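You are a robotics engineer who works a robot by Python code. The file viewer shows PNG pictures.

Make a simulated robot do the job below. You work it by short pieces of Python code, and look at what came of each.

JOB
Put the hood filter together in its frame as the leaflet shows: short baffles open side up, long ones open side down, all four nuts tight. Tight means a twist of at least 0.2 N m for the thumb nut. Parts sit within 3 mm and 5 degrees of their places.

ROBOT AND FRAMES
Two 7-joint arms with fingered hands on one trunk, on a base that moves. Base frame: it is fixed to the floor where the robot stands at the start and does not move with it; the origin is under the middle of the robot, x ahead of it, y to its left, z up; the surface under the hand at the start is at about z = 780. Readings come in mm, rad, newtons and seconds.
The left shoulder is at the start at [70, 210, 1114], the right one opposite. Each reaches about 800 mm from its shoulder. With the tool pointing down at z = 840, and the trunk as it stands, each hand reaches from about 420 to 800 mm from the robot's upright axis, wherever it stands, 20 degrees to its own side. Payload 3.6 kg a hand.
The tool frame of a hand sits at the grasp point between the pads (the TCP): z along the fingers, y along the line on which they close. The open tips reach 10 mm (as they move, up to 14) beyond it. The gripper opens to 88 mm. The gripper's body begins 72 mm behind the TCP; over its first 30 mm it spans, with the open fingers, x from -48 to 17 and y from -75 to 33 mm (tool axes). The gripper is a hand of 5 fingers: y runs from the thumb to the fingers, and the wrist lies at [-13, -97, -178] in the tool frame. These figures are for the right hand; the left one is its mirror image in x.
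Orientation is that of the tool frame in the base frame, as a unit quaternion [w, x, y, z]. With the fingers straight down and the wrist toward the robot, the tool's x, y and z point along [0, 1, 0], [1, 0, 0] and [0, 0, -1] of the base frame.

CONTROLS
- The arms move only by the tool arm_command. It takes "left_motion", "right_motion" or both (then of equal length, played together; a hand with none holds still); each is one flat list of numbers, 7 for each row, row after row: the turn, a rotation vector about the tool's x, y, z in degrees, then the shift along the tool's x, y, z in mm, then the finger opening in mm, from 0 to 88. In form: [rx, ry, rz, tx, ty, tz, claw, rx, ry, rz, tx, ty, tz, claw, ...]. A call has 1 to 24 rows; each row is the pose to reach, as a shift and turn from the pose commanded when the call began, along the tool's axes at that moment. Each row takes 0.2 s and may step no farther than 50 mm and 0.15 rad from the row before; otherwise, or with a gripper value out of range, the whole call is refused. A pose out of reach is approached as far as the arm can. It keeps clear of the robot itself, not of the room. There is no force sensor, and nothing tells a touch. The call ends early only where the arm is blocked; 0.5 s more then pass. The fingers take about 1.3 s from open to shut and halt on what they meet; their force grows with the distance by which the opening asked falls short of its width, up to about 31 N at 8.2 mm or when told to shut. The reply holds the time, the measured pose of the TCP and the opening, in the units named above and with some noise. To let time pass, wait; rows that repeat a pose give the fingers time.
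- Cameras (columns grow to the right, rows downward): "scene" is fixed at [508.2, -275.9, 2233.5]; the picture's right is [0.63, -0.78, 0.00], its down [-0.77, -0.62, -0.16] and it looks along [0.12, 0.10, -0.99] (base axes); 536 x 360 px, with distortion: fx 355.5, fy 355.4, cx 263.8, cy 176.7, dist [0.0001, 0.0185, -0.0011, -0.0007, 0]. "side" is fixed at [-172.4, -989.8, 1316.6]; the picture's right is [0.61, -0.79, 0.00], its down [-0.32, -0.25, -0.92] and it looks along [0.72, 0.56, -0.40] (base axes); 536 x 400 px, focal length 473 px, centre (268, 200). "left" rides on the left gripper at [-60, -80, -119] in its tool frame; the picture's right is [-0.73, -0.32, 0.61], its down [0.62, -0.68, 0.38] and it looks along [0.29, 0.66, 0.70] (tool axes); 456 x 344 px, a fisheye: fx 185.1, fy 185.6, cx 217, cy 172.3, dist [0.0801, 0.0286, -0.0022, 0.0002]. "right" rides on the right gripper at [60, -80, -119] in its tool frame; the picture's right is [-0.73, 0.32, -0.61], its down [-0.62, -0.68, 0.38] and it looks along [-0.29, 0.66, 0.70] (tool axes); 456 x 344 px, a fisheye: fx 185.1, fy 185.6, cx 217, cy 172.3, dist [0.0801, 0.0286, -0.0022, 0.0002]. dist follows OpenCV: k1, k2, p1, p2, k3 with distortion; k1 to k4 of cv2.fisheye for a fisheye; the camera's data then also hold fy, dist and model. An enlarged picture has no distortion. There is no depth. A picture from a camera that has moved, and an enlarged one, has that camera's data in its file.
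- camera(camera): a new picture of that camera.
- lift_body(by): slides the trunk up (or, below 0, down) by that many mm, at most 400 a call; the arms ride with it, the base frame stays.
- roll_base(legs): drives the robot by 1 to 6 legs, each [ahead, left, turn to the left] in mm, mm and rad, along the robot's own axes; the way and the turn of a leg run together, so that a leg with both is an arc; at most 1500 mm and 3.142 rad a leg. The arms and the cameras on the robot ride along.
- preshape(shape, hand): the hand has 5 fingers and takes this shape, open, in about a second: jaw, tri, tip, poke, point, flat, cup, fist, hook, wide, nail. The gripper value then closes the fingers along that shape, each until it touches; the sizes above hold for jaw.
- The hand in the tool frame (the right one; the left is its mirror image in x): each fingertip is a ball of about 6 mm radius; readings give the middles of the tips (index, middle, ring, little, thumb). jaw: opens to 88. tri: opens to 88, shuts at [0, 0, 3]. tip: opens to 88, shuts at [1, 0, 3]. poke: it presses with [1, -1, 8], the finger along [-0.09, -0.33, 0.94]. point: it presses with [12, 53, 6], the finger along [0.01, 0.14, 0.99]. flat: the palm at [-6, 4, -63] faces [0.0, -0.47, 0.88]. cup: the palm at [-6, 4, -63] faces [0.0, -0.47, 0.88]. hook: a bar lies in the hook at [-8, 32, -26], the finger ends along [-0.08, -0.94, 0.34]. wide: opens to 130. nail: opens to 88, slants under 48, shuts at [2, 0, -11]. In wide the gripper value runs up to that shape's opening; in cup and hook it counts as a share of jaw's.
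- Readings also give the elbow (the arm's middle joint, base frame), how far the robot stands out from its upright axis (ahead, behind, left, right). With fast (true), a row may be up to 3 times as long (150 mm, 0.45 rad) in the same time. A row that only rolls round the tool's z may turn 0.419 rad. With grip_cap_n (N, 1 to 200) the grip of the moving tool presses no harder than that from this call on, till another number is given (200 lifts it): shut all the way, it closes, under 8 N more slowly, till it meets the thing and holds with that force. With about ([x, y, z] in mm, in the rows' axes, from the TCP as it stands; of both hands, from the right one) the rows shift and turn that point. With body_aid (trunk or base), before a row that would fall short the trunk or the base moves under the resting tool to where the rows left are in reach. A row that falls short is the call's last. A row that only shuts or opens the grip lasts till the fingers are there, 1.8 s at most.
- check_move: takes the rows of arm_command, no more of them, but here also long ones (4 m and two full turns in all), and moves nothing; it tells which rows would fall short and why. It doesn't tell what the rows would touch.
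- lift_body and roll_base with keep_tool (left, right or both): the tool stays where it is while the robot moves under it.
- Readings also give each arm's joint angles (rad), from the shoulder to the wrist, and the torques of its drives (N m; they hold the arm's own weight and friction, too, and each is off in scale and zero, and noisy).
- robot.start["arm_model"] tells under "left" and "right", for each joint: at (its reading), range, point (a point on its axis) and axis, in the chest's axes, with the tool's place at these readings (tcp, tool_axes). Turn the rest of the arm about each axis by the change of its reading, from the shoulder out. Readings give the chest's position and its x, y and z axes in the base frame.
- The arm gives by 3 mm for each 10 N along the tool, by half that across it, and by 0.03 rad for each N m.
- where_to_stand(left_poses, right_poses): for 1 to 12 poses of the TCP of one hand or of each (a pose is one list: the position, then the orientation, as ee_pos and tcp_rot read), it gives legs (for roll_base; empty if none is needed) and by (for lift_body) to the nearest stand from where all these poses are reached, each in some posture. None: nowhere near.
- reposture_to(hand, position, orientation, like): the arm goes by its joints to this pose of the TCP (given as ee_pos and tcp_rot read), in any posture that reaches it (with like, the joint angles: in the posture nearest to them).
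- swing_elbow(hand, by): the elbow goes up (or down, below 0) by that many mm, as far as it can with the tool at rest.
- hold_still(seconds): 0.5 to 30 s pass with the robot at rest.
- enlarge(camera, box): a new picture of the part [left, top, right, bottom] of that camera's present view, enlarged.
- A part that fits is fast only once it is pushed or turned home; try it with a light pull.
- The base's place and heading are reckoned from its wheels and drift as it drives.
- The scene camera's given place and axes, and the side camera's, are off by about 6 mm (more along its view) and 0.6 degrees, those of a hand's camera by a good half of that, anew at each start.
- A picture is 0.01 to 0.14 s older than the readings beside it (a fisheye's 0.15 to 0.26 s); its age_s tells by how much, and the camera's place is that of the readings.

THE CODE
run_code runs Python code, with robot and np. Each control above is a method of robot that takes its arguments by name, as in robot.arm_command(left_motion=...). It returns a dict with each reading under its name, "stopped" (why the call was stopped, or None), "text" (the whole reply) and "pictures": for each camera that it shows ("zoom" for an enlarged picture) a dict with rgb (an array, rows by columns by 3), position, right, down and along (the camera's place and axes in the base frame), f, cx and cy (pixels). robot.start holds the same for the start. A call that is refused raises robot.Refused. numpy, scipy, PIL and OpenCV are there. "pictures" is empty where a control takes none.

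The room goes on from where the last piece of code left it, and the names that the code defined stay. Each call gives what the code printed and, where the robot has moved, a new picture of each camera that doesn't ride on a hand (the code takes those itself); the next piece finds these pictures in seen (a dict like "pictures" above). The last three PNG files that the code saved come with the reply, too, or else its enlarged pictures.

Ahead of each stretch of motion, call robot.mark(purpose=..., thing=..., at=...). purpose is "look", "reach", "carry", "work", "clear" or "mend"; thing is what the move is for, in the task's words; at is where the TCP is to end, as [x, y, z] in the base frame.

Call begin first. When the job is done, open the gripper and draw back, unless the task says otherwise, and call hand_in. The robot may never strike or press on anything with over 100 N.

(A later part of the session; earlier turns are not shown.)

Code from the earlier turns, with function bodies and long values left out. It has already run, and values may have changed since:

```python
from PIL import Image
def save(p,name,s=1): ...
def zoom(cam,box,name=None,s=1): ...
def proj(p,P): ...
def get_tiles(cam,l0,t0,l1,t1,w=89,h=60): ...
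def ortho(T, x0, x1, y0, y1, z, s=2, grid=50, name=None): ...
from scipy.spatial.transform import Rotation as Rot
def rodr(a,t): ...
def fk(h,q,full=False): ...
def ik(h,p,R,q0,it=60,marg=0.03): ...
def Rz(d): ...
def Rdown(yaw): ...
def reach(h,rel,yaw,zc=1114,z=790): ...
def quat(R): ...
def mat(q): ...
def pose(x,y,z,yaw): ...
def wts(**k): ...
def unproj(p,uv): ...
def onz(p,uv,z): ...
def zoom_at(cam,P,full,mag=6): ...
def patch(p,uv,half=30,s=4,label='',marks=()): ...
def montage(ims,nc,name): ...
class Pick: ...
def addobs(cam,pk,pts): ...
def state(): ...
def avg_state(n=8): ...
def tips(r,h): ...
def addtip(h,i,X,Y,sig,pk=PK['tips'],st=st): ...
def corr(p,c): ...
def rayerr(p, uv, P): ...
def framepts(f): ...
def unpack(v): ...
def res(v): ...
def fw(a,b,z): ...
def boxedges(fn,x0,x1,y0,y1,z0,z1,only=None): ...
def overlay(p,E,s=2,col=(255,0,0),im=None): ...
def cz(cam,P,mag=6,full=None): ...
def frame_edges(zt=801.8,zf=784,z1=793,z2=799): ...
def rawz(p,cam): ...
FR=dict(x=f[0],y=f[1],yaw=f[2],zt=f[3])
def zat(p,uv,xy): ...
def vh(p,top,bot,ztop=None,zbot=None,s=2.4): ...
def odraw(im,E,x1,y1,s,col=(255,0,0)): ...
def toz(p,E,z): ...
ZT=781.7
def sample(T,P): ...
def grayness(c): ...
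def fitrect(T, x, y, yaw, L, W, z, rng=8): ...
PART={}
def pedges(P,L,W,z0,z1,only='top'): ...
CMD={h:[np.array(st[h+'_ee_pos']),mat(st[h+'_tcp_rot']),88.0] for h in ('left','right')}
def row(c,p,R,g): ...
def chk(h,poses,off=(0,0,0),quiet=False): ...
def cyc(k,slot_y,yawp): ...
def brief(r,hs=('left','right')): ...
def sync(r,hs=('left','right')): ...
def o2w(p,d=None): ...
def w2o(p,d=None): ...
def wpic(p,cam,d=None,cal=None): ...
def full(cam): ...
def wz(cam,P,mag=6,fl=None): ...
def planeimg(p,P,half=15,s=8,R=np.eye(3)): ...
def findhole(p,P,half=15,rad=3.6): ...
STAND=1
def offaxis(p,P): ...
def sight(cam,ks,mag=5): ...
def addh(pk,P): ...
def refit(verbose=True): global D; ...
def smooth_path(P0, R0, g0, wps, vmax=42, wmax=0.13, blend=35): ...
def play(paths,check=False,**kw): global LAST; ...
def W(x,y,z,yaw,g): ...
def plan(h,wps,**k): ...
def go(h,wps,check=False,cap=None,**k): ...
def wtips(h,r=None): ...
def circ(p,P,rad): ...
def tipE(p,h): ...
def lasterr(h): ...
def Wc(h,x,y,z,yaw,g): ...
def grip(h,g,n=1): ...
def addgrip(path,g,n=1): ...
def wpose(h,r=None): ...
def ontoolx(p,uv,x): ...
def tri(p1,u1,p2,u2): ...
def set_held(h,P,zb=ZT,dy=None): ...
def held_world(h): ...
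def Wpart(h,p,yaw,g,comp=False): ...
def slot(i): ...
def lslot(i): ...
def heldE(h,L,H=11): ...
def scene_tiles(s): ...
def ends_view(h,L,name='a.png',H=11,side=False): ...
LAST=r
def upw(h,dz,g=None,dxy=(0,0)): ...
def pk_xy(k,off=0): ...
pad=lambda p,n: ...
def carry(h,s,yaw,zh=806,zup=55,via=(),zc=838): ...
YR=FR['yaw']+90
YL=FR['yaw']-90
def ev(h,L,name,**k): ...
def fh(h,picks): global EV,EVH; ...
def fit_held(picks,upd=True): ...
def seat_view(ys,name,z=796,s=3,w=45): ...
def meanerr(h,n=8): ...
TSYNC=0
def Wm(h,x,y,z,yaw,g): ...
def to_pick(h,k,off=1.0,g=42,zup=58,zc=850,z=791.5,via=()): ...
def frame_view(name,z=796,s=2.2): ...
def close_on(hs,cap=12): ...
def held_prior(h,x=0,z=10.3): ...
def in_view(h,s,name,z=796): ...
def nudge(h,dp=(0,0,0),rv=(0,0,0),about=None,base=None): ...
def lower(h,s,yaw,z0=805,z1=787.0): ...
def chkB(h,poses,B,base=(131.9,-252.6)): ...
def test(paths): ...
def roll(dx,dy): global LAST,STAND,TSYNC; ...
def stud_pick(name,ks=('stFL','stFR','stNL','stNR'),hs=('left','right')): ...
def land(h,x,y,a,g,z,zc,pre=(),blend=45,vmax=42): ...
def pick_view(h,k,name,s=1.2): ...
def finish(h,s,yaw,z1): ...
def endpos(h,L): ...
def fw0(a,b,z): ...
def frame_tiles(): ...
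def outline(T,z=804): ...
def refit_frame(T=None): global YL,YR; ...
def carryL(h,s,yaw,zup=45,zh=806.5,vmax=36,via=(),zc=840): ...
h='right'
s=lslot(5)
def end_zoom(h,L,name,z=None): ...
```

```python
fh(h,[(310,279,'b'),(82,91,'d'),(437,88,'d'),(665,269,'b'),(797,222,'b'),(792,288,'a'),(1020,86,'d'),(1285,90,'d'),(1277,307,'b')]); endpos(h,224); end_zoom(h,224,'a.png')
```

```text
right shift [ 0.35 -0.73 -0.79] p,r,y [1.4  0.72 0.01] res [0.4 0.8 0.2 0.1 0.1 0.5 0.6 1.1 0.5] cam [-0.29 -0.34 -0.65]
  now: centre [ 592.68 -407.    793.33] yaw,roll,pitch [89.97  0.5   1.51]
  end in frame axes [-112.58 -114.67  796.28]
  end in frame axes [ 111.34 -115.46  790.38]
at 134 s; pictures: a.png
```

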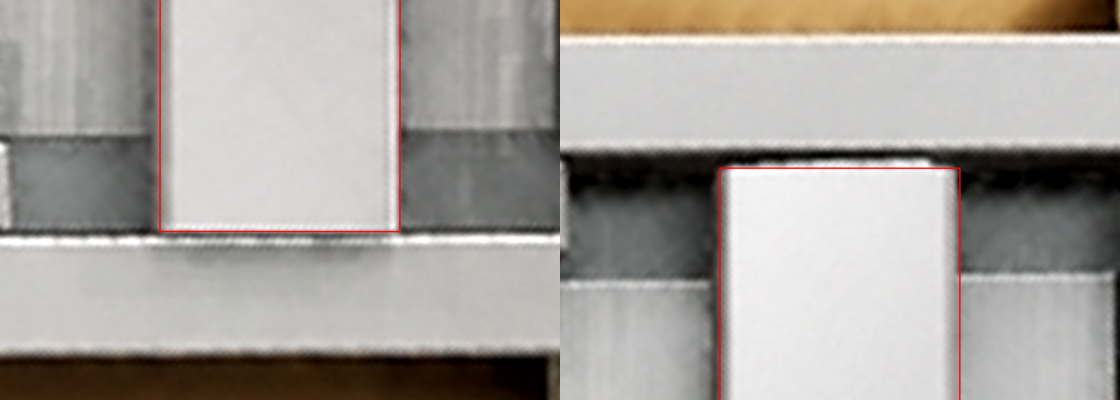

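```python
robot.mark(purpose='clear',thing='long baffle',at=list(s[:2])+[850])
r=play({'right':grip('right',34),'left':grip('left',0)},grip_cap_n=11); print(r['left_fingertips']); assert 20<r['left_gripper_width']<30
held_prior('left',-0.5,9.6)
robot.mark(purpose='carry',thing='long baffle',at=list(lslot(0)[:2])+[803])
def carryL(h,s,yaw,zup=58,zh=806.5,vmax=36,via=(),zc=840):
    st_=[upw(h,4,0),upw(h,12,0)]
    return st_+smooth_path(*st_[-1],[upw(h,zup,0)]+list(via)+[Wpart(h,[s[0],s[1],zc],yaw,0),Wpart(h,[s[0],s[1],zh],yaw,0)],blend=45,vmax=vmax,wmax=0.115)
pl=carryL('left',lslot(0),YL,via=[Wpart('left',[735,-100,840],-25,0)])
pr=to_pick('right','L5',off=1,g=40,z=790.6,zup=50,zc=840)
print(test({'left':pl,'right':pr}))
r=play({'right':pr,'left':pl}); brief(r); ev('left',224,'a.png'); pick_view('right','L5','b.png'); T=refit_frame(); ortho(T,455,732,-492,-94,804,s=2,grid=0,name='c.png');
```

```text
right t=135.6 rows=1 world [ 590.88 -406.44  804.24] err [-2.44  0.98  1.58] rot [ 0.15  0.4  -0.06] w 31.6
left t=135.6 rows=1 world [805.21 -71.08 791.14] err [ 0.49 -1.03  0.23] rot [-0.37 -0.08  0.06] w 25.1
[[-7.5, 18.4, 2.8], [7.3, 18.6, 2.5], [19.9, -6.1, -52.3], [30.0, -7.3, -56.3], [0.8, -19.0, 2.4]]
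['every row is in reach']
right t=140.6 rows=20 world [ 683.84 -643.61  792.24] err [-0.23 -0.13  2.12] rot [-0.08  0.39 -0.01] w 37.9
left t=140.6 rows=20 world [ 592.68 -178.94  819.74] err [-0.48 -1.76  3.64] rot [-0.34  0.34  0.07] w 0.0
t 140.6 stopped None base [241.8, -323.7, 0.007] chest [243.0, -327.3, 1113.2]
  left [591.1, -175.8, 819.4] ypr [-89.54  -0.34  -0.35] w 0.0 q [1.391, 1.178, -1.801, 2.229, 1.682, -0.75, -0.695] elb [446.9, 157.7, 1081.6]
  right [684.1, -640.1, 791.9] ypr [ 0.32  0.08 -0.08] w 37.9 q [0.674, 1.398, -1.122, 2.178, 0.611, -0.899, 1.079] elb [376.2, -832.7, 1059.8]
frame shift [-0.54  1.05  0.04] n [11, 9, 4, 7] rms 0.05
at 141 s; pictures: scene, side, a.png, b.png, c.png
```

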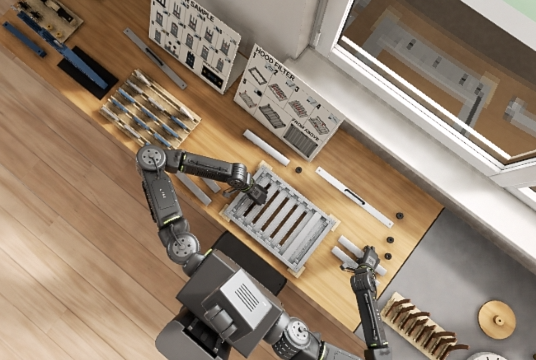

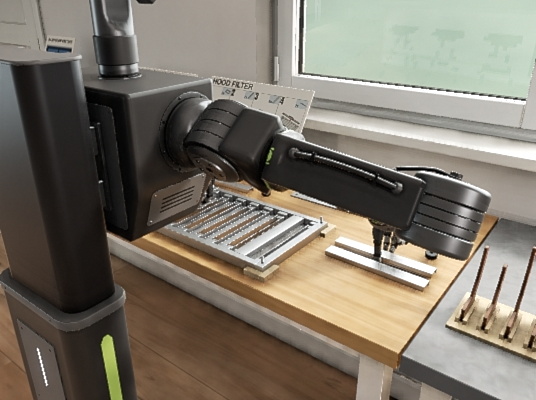

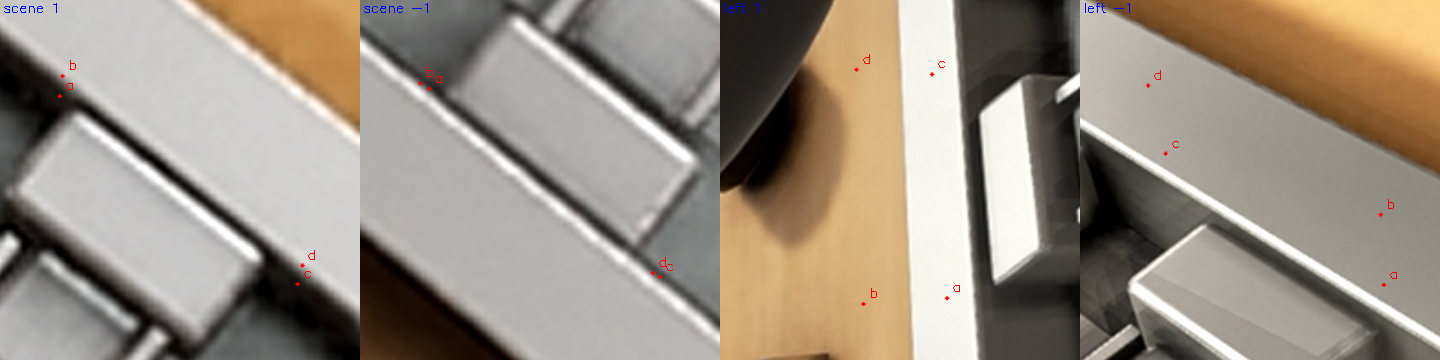

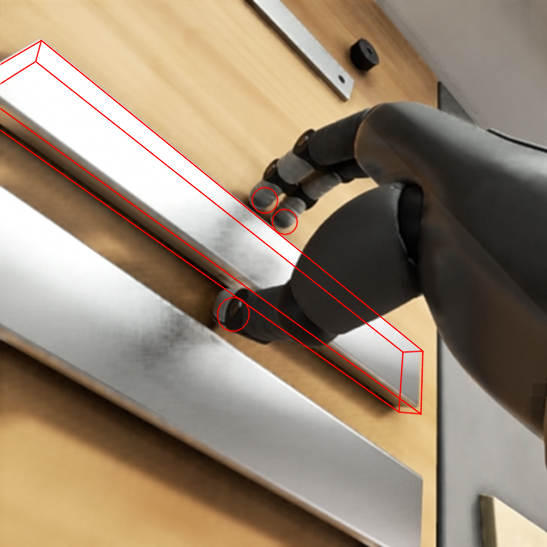

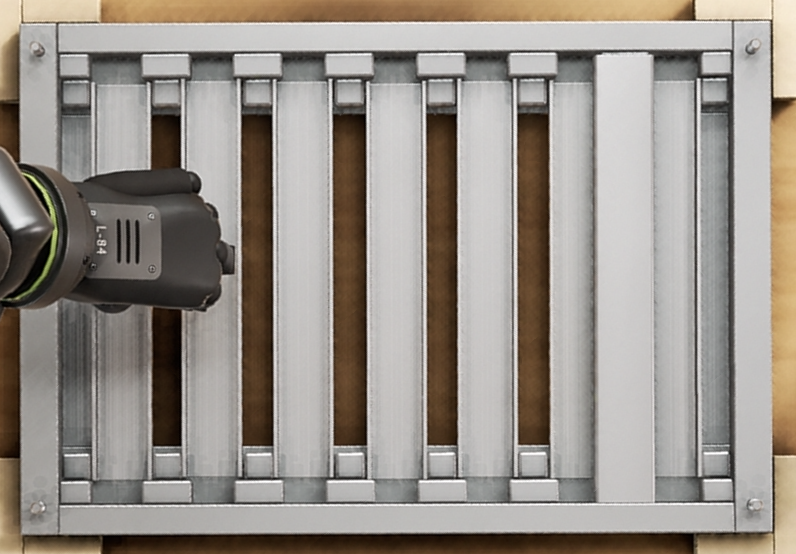

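```python
fs=full('scene'); T=[wz('scene',[800,y,790],5,fs) for y in(-140,-70,0)]
ortho(T,730,890,-230,90,794,s=3,grid=50,name='a.png')
ps=wz('side',[800,-150,790],6); save(ps,'b.png',1.5)
```

```text
at 141 s; pictures: a.png, b.png
```

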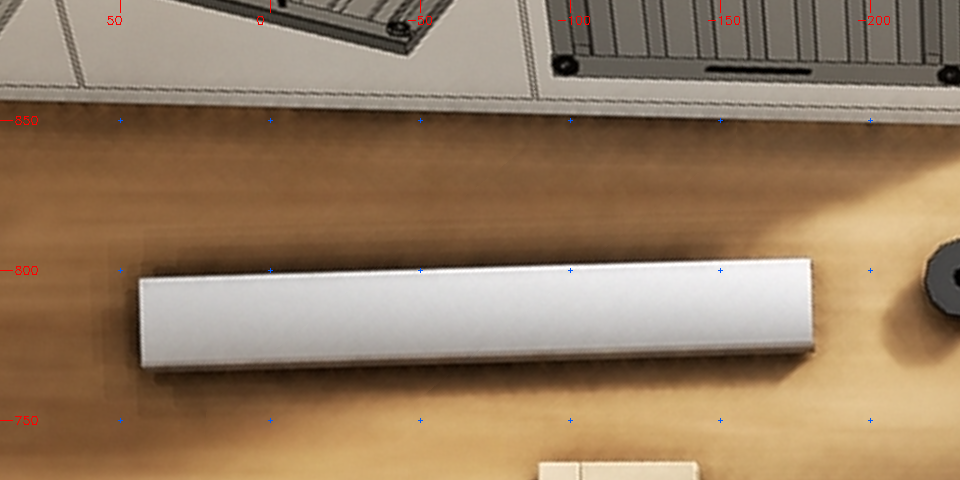

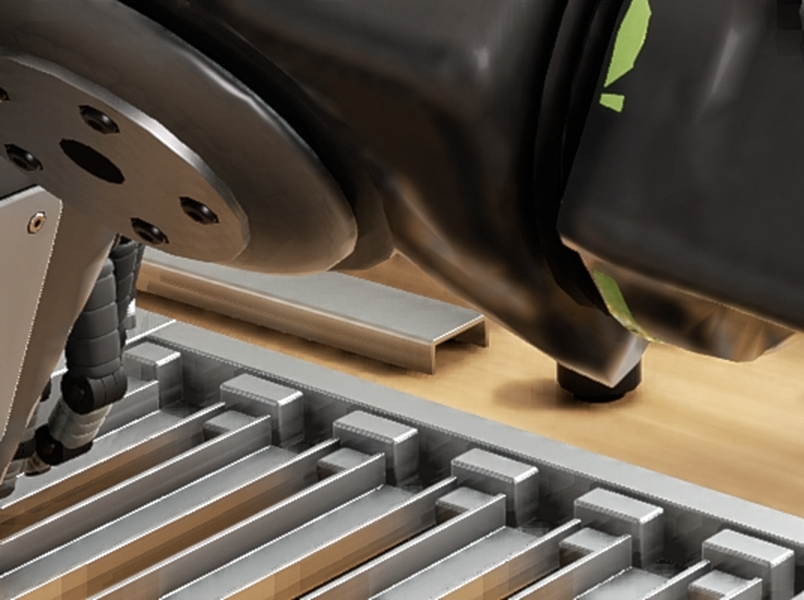

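```python
PART['L3']=fitrect(T,785,-68.5,1.8,224,30,ZT+11); print(PART['L3'])
robot.mark(purpose='mend',thing='long baffle',at=list(PART['L3'][:2])+[789.5])
x,y=pk_xy('L3',1); pl=land('left',x,y,PART['L3'][2],42,789.3,845,pre=[upw('left',35,30)],vmax=38)
pr=[nudge('right',[-0.5,0,-1.3]),nudge('right',[-1,0,-2.6])]
r=play({'left':pl,'right':pr}); pick_view('left','L3','a.png'); pick_view('right','L5','b.png')
ps=wz('side',wpose('right')[0],6); Image.fromarray(overlay(ps,pedges(PART['L5'],224,30,ZT,ZT+12,None)+tipE(ps,'right'),1.6)).save('c.png'); print(r['left_fingertips'],r['right_fingertips'])
```

```text
[785.27 -68.34   1.72 224.9   32.25]
left t=144.6 rows=18 world [788.13 -66.31 790.54] err [1.15 1.46 1.55] rot [-0.29 -0.09 -0.1 ] w 40.3
right t=144.6 rows=18 world [ 682.24 -644.4   790.64] err [-0.83 -0.93  3.12] rot [-0.07  0.39 -0.09] w 40.9
[[-7.5, 27.2, 4.2], [7.2, 26.3, 2.7], [20.4, -6.8, -46.3], [30.9, -6.3, -51.5], [1.7, -27.6, 1.9]] [[7.6, 26.4, 2.6], [-7.4, 26.9, 3.7], [-21.0, -6.0, -46.7], [-29.6, -8.0, -52.1], [-0.9, -26.8, 2.3]]
at 145 s; pictures: scene, side, a.png, b.png, c.png
```

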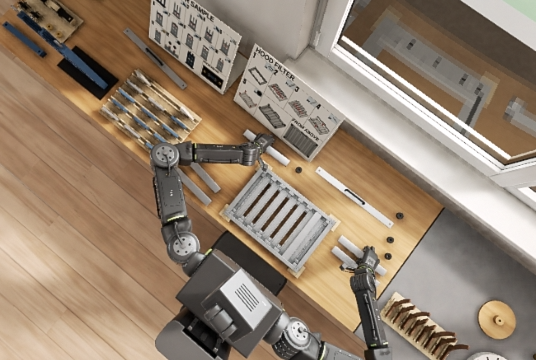

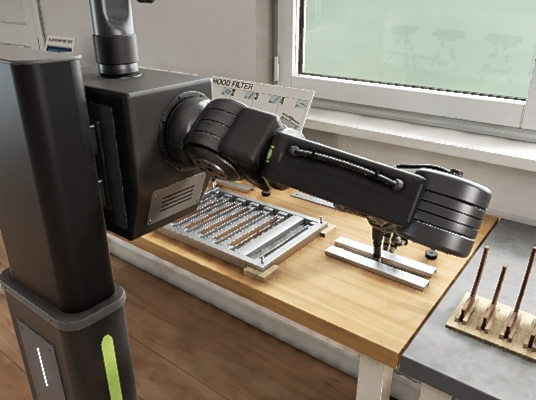

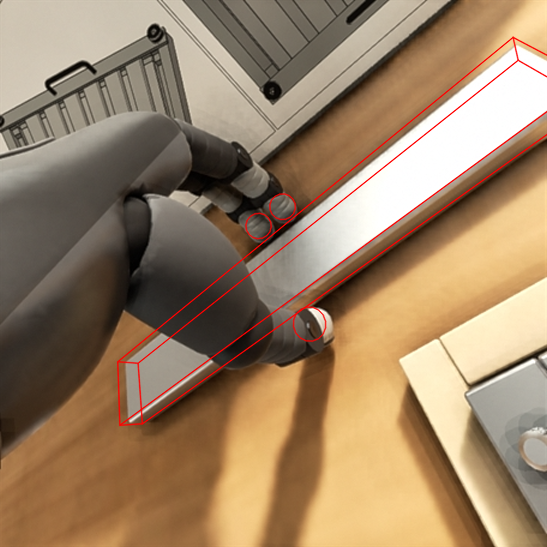

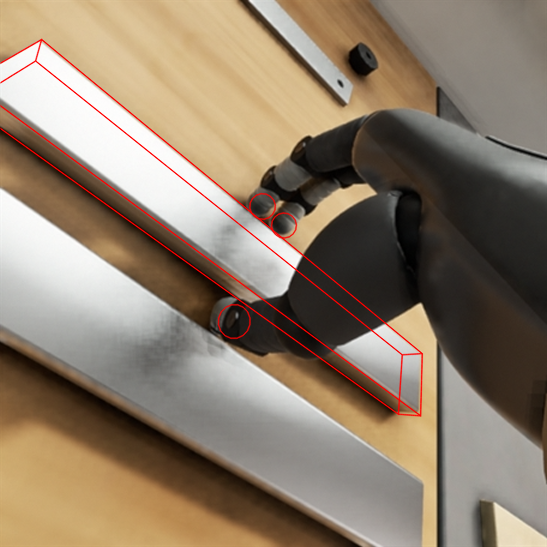

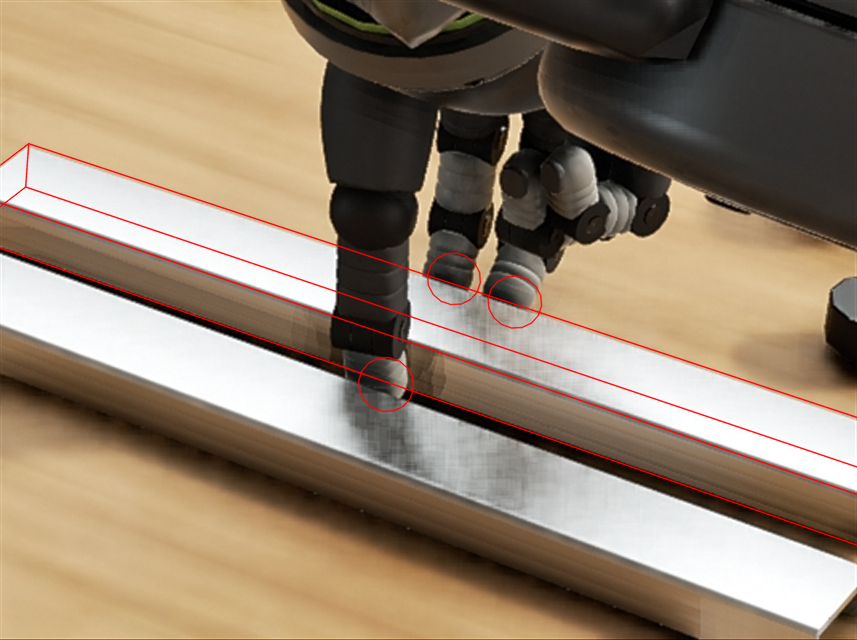

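```python
close_on(['left','right'],11); held_prior('left',-1.5,9); held_prior('right',0,9)
pick_view('left','L3','a.png')
robot.mark(purpose='carry',thing='long baffles',at=list(lslot(4)[:2])+[803])
r=play({h:[upw(h,3),upw(h,7),upw(h,12),upw(h,17)] for h in('left','right')}); print(r['left_fingertips'],r['right_fingertips'])
def hold_view(h,name,L=224):
    ph=wz(h,wpose(h)[0],2.0); Image.fromarray(overlay(ph,heldE(h,L,12)+tipE(ph,h),1.2)).save(name)
hold_view('left','b.png'); hold_view('right','c.png')
```

```text
left t=145.6 rows=1 world [788.03 -66.11 790.44] err [1.05 1.66 1.45] rot [-0.29 -0.09 -0.1 ] w 26.0
right t=145.6 rows=1 world [ 683.54 -643.01  791.14] err [0.47 0.47 3.62] rot [ 0.01  0.31 -0.01] w 23.1
[[-6.7, 17.8, 3.8], [6.6, 18.3, 2.8], [20.9, -6.2, -46.5], [31.6, -6.1, -53.4], [-0.5, -21.3, 1.5]]
[[8.0, 17.9, 4.3], [-6.5, 16.9, 4.2], [-21.0, -6.0, -46.7], [-29.6, -8.0, -52.1], [-0.1, -22.8, 3.1]]
left t=147.0 rows=4 world [787.42 -67.01 805.64] err [ 0.45  0.76 -0.35] rot [-0.38 -0.01 -0.26] w 24.3
right t=147.0 rows=4 world [ 681.95 -642.6   805.84] err [-1.13  0.87  1.32] rot [-0.08  0.39 -0.01] w 23.3
[[-7.8, 18.6, 4.5], [7.9, 17.7, 2.9], [20.5, -4.9, -54.0], [30.5, -4.3, -58.8], [-0.3, -20.0, 1.6]] [[6.5, 17.2, 4.5], [-7.4, 16.9, 3.6], [-21.2, -4.9, -54.7], [-30.4, -6.0, -57.6], [0.1, -21.1, 2.2]]
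at 147 s; pictures: scene, side, a.png, b.png, c.png
```

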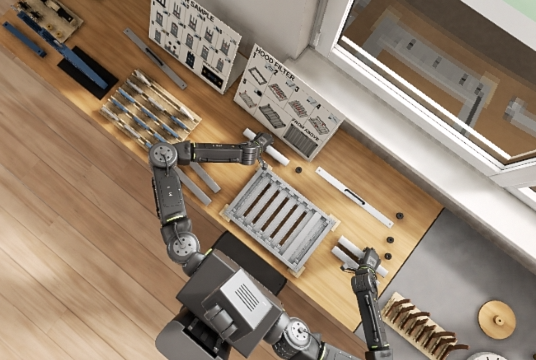

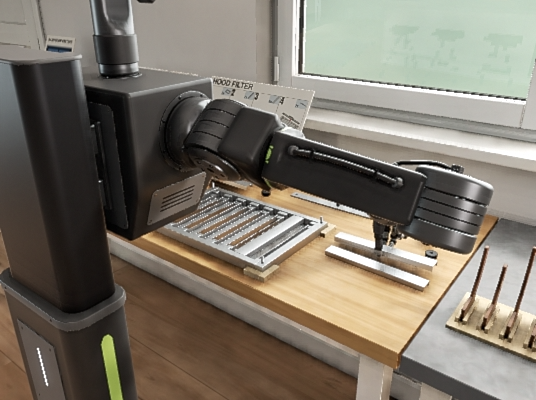

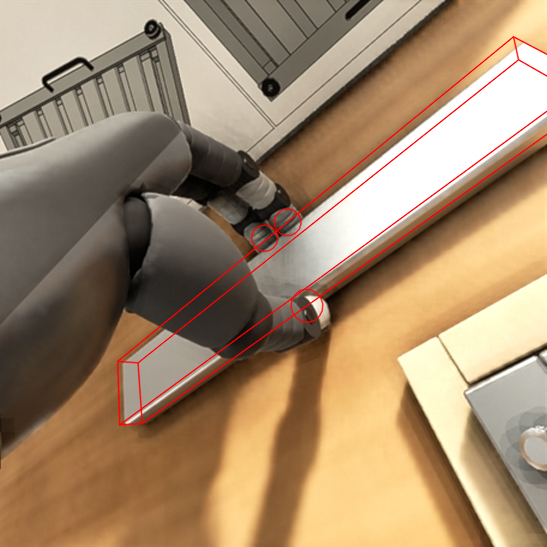

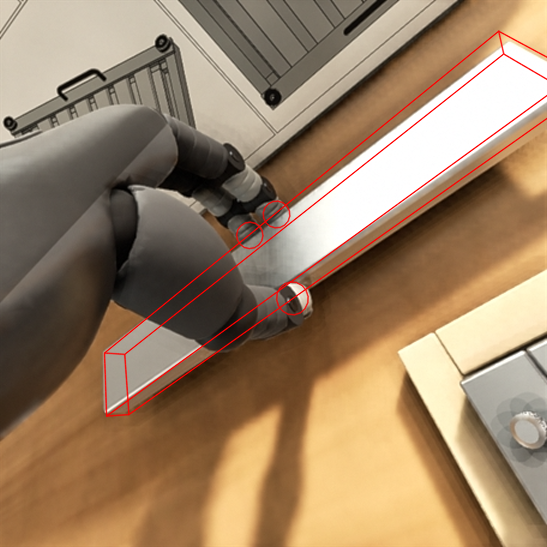

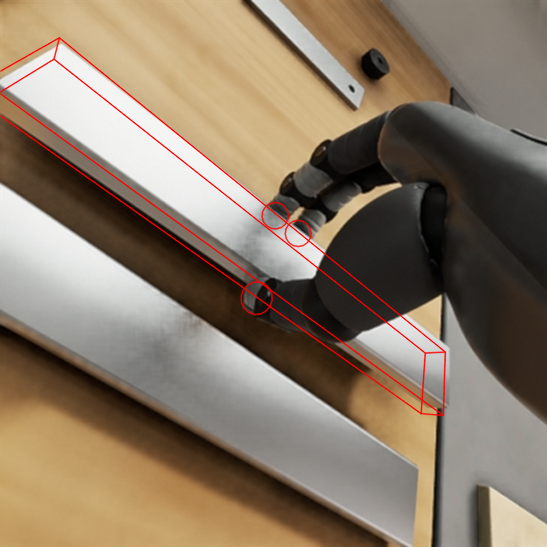

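```python
ev('left',224,'a.png',side=True)
ph=wz('left',wpose('left')[0]+[0,0,-4],5); Image.fromarray(overlay(ph,tipE(ph,'left'),1.5)).save('b.png')
```

```text
at 147 s; pictures: b.png
```

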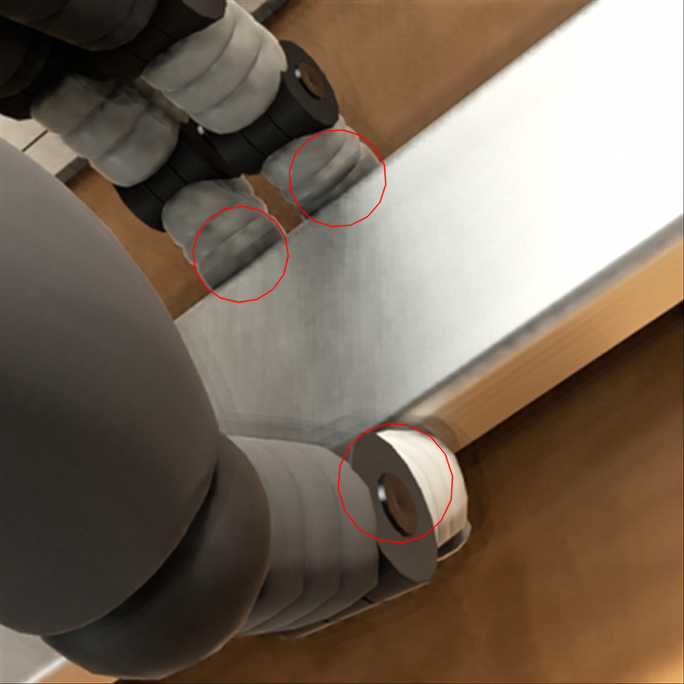

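```python
def carry2(h,s,yaw,zup=40,zh=807,vmax=30,via=(),zc=838):
    return plan(h,[upw(h,zup,0)]+list(via)+[Wpart(h,[s[0],s[1],zc],yaw,0),Wpart(h,[s[0],s[1],zh],yaw,0)],blend=45,vmax=vmax,wmax=0.115)
pl=carry2('left',lslot(0),YL,via=[Wpart('left',[725,-100,838],-25,0)]); pr=carry2('right',lslot(4),YR)
print(test({'left':pl,'right':pr}))
r=play({'right':pr,'left':pl}); brief(r); refit_frame(); ev('right',224,'a.png'); ev('left',224,'b.png')
```

```text
['every row is in reach']
right t=151.2 rows=18 world [ 594.37 -358.65  818.54] err [ 1.18 -0.47  2.54] rot [-0.12  0.23 -0.31] w 22.7
left t=151.2 rows=18 world [ 592.98 -179.54  816.54] err [-1.09 -1.05  0.54] rot [-0.46  0.11  0.15] w 24.5
t 151.2 stopped None base [241.8, -323.7, 0.007] chest [244.6, -325.1, 1113.9]
  left [591.4, -176.4, 816.2] ypr [-89.43  -0.46  -0.12] w 24.5 q [1.405, 1.171, -1.822, 2.225, 1.679, -0.74, -0.693] elb [448.1, 153.1, 1079.2]
  right [593.5, -355.5, 818.2] ypr [90.11  0.11  0.23] w 22.7 q [0.972, 0.778, -1.326, 2.194, 1.279, -1.03, -0.26] elb [517.2, -728.6, 984.9]
frame shift [-0.51  1.03  0.01] n [11, 9, 4, 3] rms 0.08
at 151 s; pictures: scene, side, a.png, b.png
```

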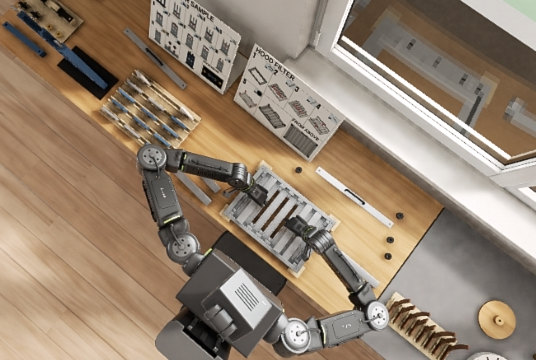

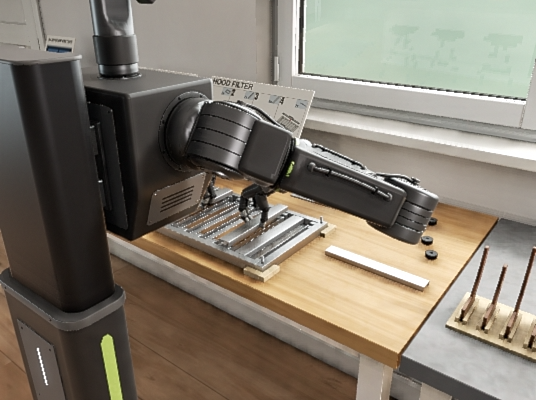

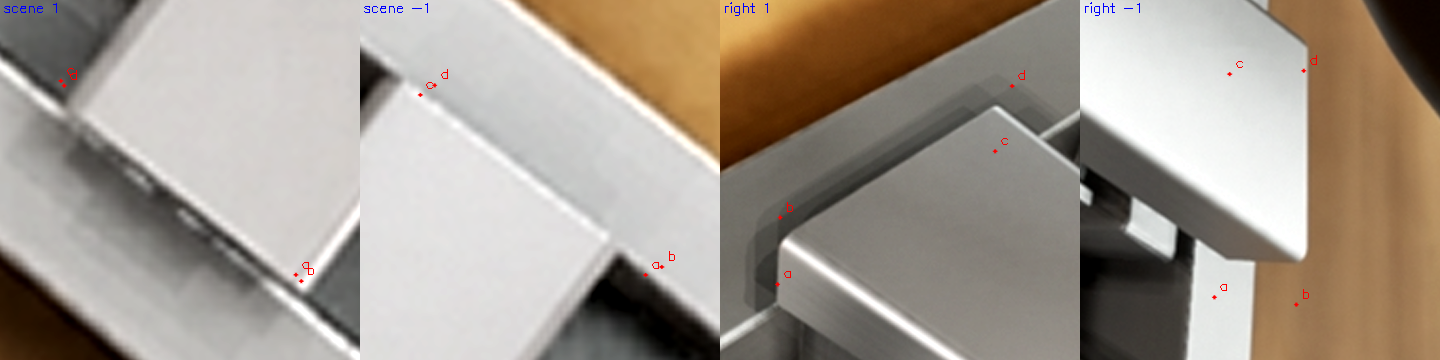

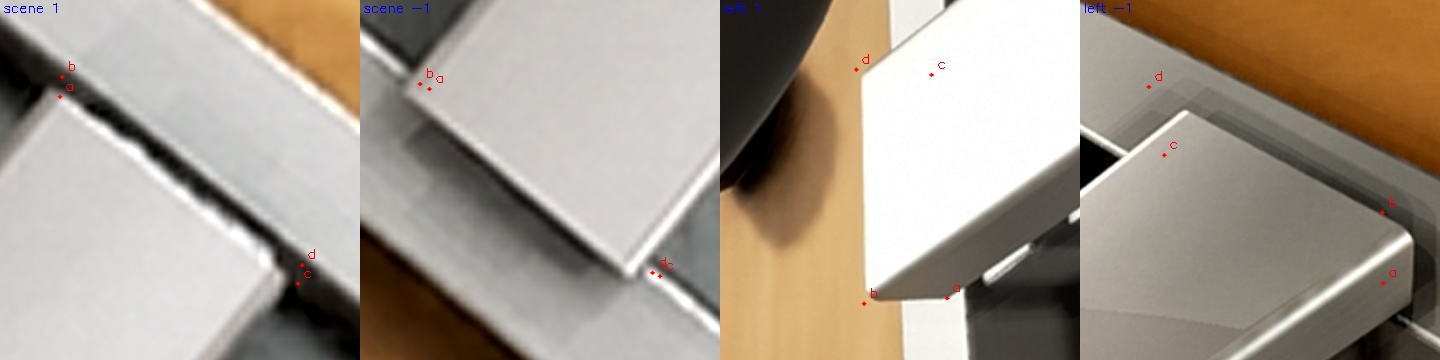

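```python
fh('right',[(307,293,'b'),(73,111,'d'),(394,75,'d'),(619,247,'b'),(779,242,'b'),(777,305,'a'),(998,105,'d'),(1308,47,'d'),(1305,261,'b'),(1227,258,'a')]); endpos('right',224)
fh('left',[(50,88,'b'),(286,270,'d'),(404,95,'b'),(634,279,'d'),(861,77,'d'),(867,299,'b'),(950,298,'a'),(1184,109,'d'),(1413,234,'b'),(1412,303,'a')]); endpos('left',224)
def square(h,s,yaw,z): return smooth_path(*CMD[h],[Wpart(h,[s[0],s[1],z],yaw,0,True)],vmax=4)
r=play({'right':square('right',lslot(4),YR,805.3),'left':square('left',lslot(0),YL,805.3)}); ev('right',224,'a.png'); ev('left',224,'b.png')
```

```text
right shift [-1.07  1.16 -1.19] p,r,y [-0.81  0.44  1.55] res [0.4 0.6 0.4 0.5 0.1 0.3 0.3 1.6 0.3 0.3] cam [-1.09 -0.12 -0.78]
  now: centre [ 593.26 -360.21  808.36] yaw,roll,pitch [91.44  0.56 -0.57]
  end in frame axes [-111.91  -70.8   807.25]
  end in frame axes [112.03 -65.83 809.47]
left shift [-1.5   0.84 -0.93] p,r,y [ 1.49  0.62 -0.15] res [0.5 0.4 0.3 0.3 1.4 0.4 0.2 0.3 0.2 0.1] cam [-0.85 -0.41 -0.51]
  now: centre [ 589.95 -177.16  806.6 ] yaw,roll,pitch [-89.79   0.16   1.37]
  end in frame axes [109.27 114.8  809.29]
  end in frame axes [-114.66  114.68  803.92]
right t=152.7 rows=3 world [ 592.67 -357.84  815.94] err [-0.61  1.13  3.  ] rot [-0.32  0.22 -0.07] w 22.7
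left t=152.7 rows=3 world [ 598.79 -176.87  814.54] err [ 1.78  1.34 -0.09] rot [-0.41 -0.11  0.17] w 24.5
at 153 s; pictures: scene, side, a.png, b.png
```

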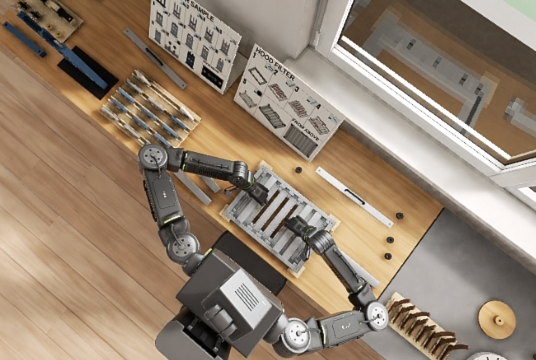

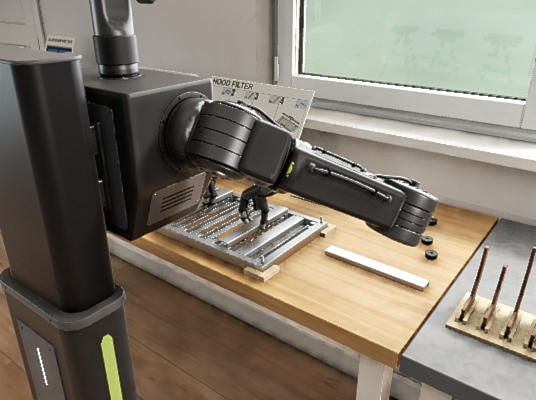

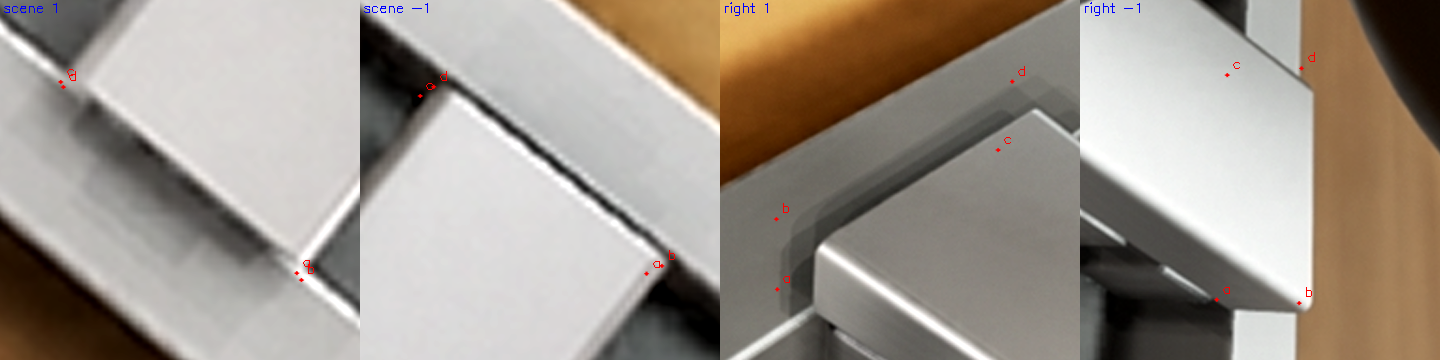

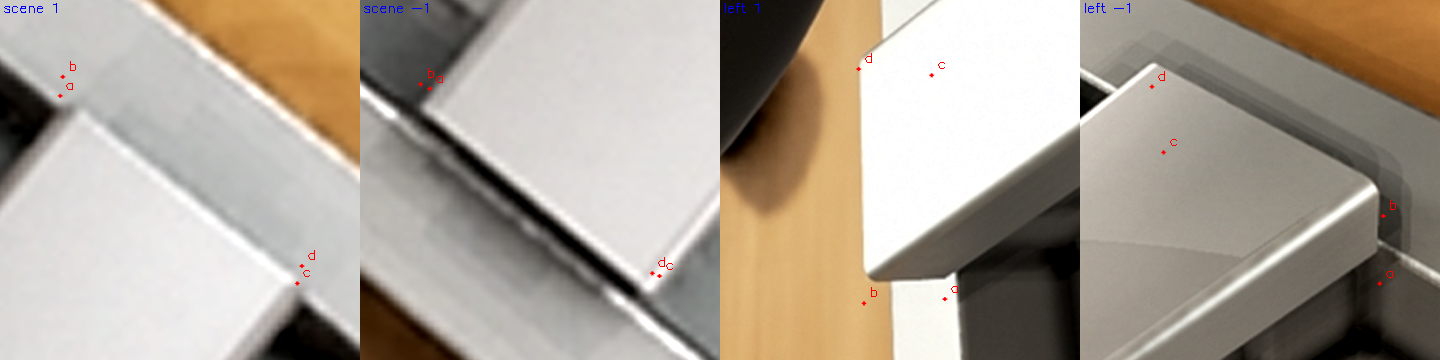

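```python
fh('right',[(305,264,'b'),(80,90,'d'),(446,86,'d'),(671,266,'b'),(817,246,'b'),(814,311,'a'),(1036,108,'d'),(1313,92,'d'),(1311,313,'b'),(1232,310,'a')]); endpos('right',224)
fh('left',[(70,103,'b'),(303,286,'d'),(419,109,'b'),(650,296,'d'),(859,64,'d'),(866,281,'b'),(945,279,'a'),(1152,62,'d'),(1378,186,'b'),(1377,253,'a')]); endpos('left',224)
def finish2(h,s,yaw,z1):
    c,R=held_world(h); a=Wpart(h,[s[0],s[1],c[2]-0.5],yaw,0,True); b=Wpart(h,[s[0],s[1],z1],yaw,0,True)
    return [a]+smooth_path(*a,[b],vmax=5)
r=play({'right':finish2('right',lslot(4),YR,793.5),'left':finish2('left',lslot(0),YL,793.5)}); ev('right',224,'a.png'); ev('left',224,'b.png')
```

```text
right shift [ 0.96 -0.55 -0.86] p,r,y [-0.36  0.25 -0.22] res [0.8 1.5 0.1 0.3 0.3 0.2 0.4 1.5 0.2 0.4] cam [-1.33 -0.49 -1.2 ]
  now: centre [ 592.39 -359.87  804.9 ] yaw,roll,pitch [90.19  0.45 -0.36]
  end in frame axes [-112.8   -68.02  804.19]
  end in frame axes [111.19 -67.94 805.61]
left shift [-1.8  -1.61  0.82] p,r,y [-0.2   0.13 -0.04] res [0.6 0.4 0.2 0.2 1.6 0.3 0.2 0.3 0.2 0.3] cam [0.36 0.2  0.01]
  now: centre [ 593.76 -176.11  805.48] yaw,roll,pitch [-89.84   0.17   0.03]
  end in frame axes [113.12 115.75 805.54]
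  end in frame axes [-110.88  115.81  805.42]
right t=154.1 rows=5 world [ 593.77 -359.15  802.74] err [-0.39  0.93  1.18] rot [-0.42  0.2  -0.06] w 22.7
left t=154.1 rows=5 world [ 596.38 -179.16  805.34] err [ 0.49 -0.21  2.69] rot [-0.24 -0.14  0.16] w 24.5
at 154 s; pictures: scene, side, a.png, b.png
```

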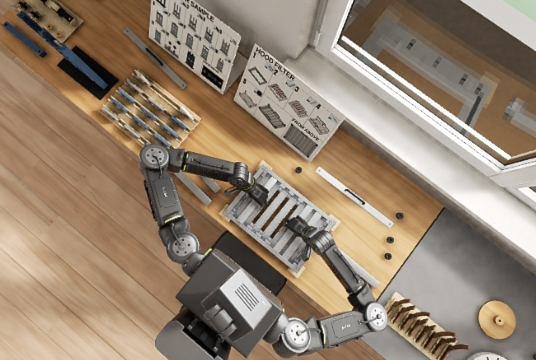

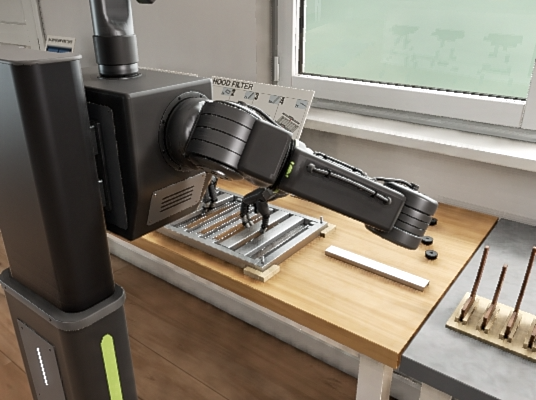

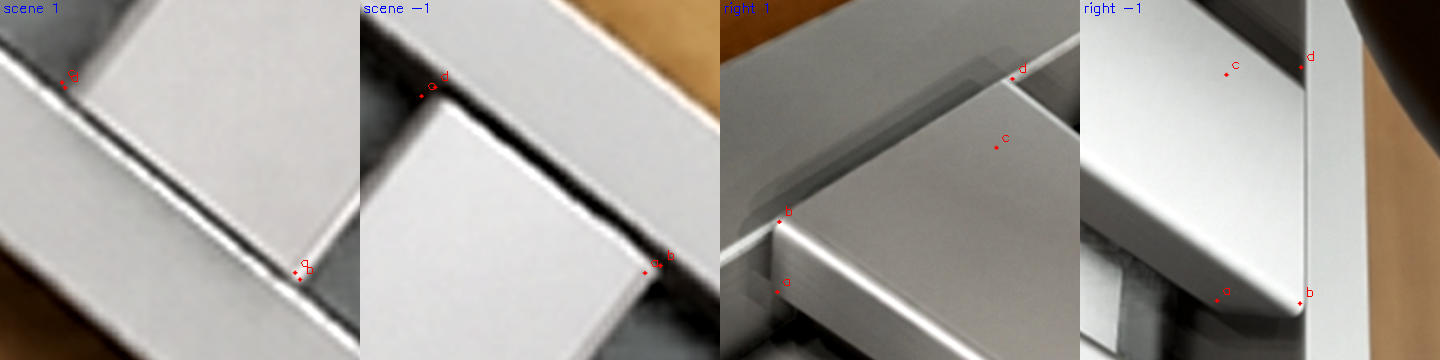

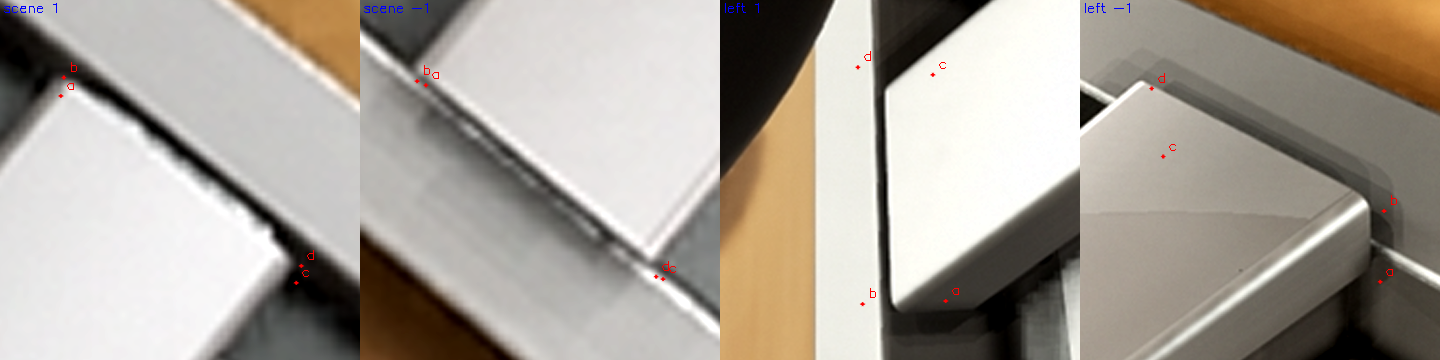

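```python
fh('left',[(64,78,'b'),(296,262,'d'),(415,75,'b'),(652,261,'d'),(885,91,'d'),(892,311,'b'),(1141,80,'d'),(1369,202,'b'),(1369,268,'a')]); endpos('left',224); end_zoom('left',224,'a.png')
```

```text
left shift [ 0.22  0.61 -0.45] p,r,y [-2.16  0.38  0.05] res [0.4 0.2 0.4 0.6 1.2 0.5 0.5 0.2 0.5] cam [ 0.16 -0.45 -0.59]
  now: centre [ 591.57 -177.79  795.83] yaw,roll,pitch [-89.8    0.56  -2.13]
  end in frame axes [110.85 114.21 791.65]
  end in frame axes [-113.    114.01  800.  ]
at 154 s; pictures: a.png
```

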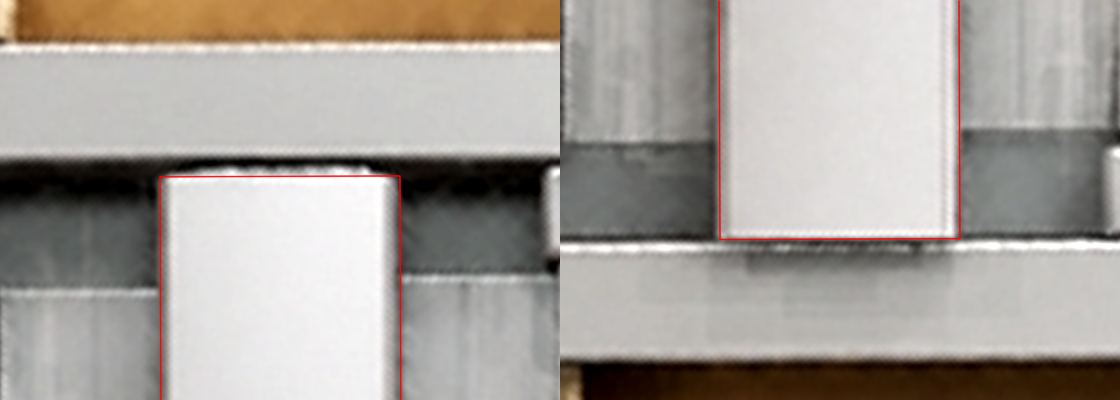

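```python
h='left'; s=lslot(0); c,R=held_world(h)
a=nudge(h,[0.9,0.9,2.0]); b=nudge(h,[0.9,0.9,-0.3],[0,-1.6,0],c)
r=play({h:[a,a,b]}); ev(h,224,'b.png')
```

```text
left t=155.0 rows=3 world [ 596.58 -177.96  804.94] err [-0.01  0.09  2.48] rot [-0.23  0.2   0.16] w 24.8
at 155 s; pictures: scene, side, b.png
```

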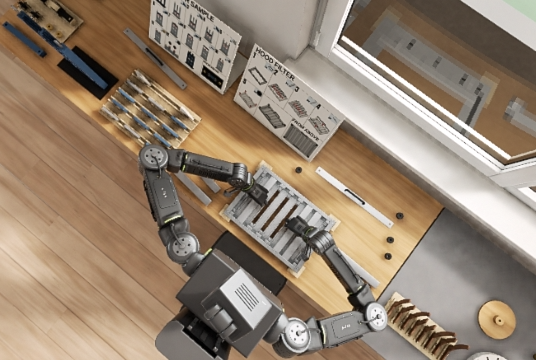

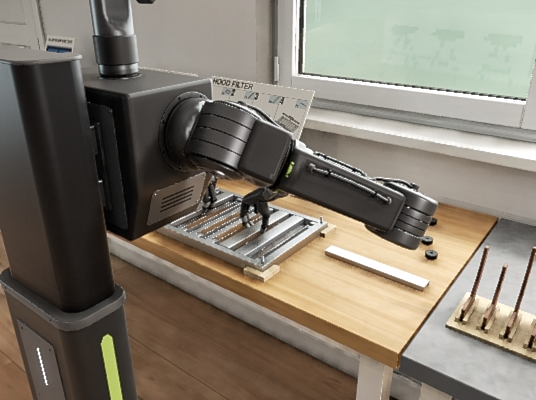

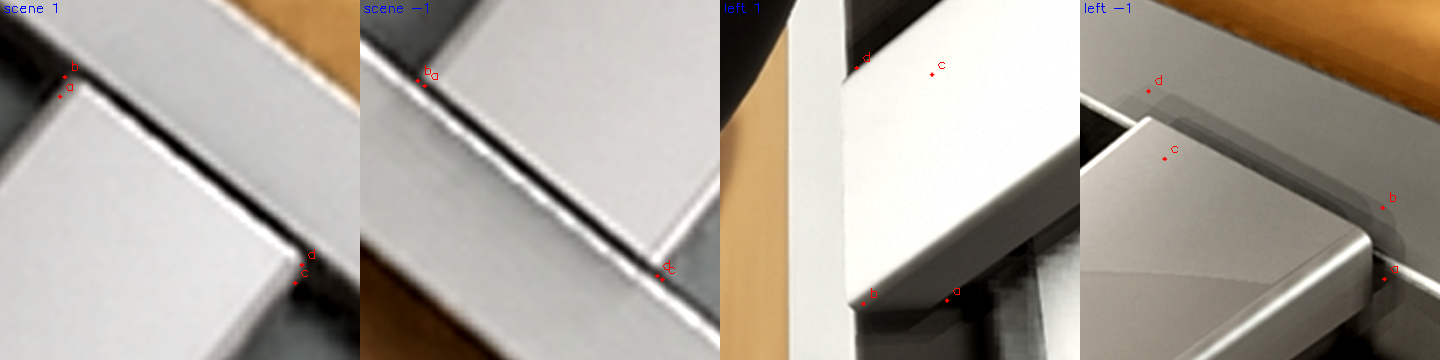

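```python
robot.mark(purpose='clear',thing='long baffles',at=list(lslot(4)[:2])+[850])
r=play({'right':grip('right',34),'left':grip('left',34)})
robot.mark(purpose='reach',thing='long baffles',at=list(PART['L6'][:2])+[790])
dx,dy=-117,45
pl=plan('left',[upw('left',50),W(PART['L2'][0]-dx,PART['L2'][1]-dy,858,PART['L2'][2],42)],blend=45)
pr=plan('right',[upw('right',50),W(PART['L6'][0]-dx,PART['L6'][1]-dy,858,PART['L6'][2],42)],blend=45)
r=play({'left':pl,'right':pr})
def roll(dx,dy):
    global LAST,STAND,TSYNC
    r0=LAST; E={h:np.array(r0[h+'_ee_pos'])-CMD[h][0] for h in CMD}
    r=robot.roll_base(legs=[[dx,dy,0]]); LAST=r; STAND+=1
    ang=np.mean([Rot.from_matrix(mat(r[h+'_tcp_rot'])@mat(r0[h+'_tcp_rot']).T).as_rotvec()[2] for h in CMD]); Q=Rz(np.degrees(ang))
    a=np.mean([r0[k] for k in('left_ee_pos','right_ee_pos')],0); b=np.mean([r[k] for k in('left_ee_pos','right_ee_pos')],0); a[2]=b[2]=0
    for h in CMD:
        CMD[h][0]=Q@(CMD[h][0]-a)+b; CMD[h][1]=Q@CMD[h][1]
        print(h,'err now',np.array(r[h+'_ee_pos'])-CMD[h][0],'before',E[h])
    brief(r); return r
r=roll(dx,dy)
T=refit_frame(); ortho(T,455,732,-492,-94,804,s=2,grid=0,name='c.png')
o1,i1,f1=sight('left',['N1']); o2,i2,f2=sight('right',['B1L','B1R','N2','N3','N4'])
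montage(i1+i2,6,'a.png'); pk=stud_pick('b.png')
```

```text
right t=156.7 rows=1 world [ 593.97 -358.85  802.94] err [-0.19  1.23  1.38] rot [-0.42  0.2  -0.06] w 32.9
left t=156.7 rows=1 world [ 596.58 -177.96  804.94] err [-0.01  0.09  2.48] rot [-0.23  0.2   0.16] w 33.9
left t=160.3 rows=15 world [652.33  37.02 858.54] err [-0.9   0.15  0.54] rot [-0.55  0.28 -0.11] w 40.2
right t=160.3 rows=15 world [ 744.95 -691.35  857.54] err [-1.98  1.08 -0.46] rot [0.25 0.24 0.14] w 39.0
left err now [-0.92  0.64  0.54] before [-0.9   0.15  0.54]
right err now [-1.96  0.6   1.24] before [-1.98  1.08 -0.46]
t 161.9 stopped None base [125.3, -282.5, 0.008] chest [128.7, -282.7, 1112.0]
  left [534.4, 84.9, 858.2] ypr [-8.03  0.05 -0.41] w 40.3 q [1.396, 1.691, -1.693, 2.232, 1.052, -0.75, 0.602] elb [184.5, 236.7, 1113.0]
  right [630.5, -644.0, 858.9] ypr [-0.81 -0.   -0.16] w 39.0 q [0.916, 1.379, -1.093, 1.967, 0.972, -0.951, 0.75] elb [273.5, -787.4, 1074.3]
frame shift [-0.47  0.99  0.02] n [11, 9, 7, 7] rms 0.07
left N1 [2.77 0.42 0.  ] 1.76
right B1R [4.79 0.34 0.  ] 1.25
right N2 [6.1  0.21 0.  ] 1.52
right N3 [-0.85  8.12  0.  ] 0.4
right N4 [ 3.06 -0.73  0.  ] 2.34
at 162 s; pictures: scene, side, c.png, a.png, b.png
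```

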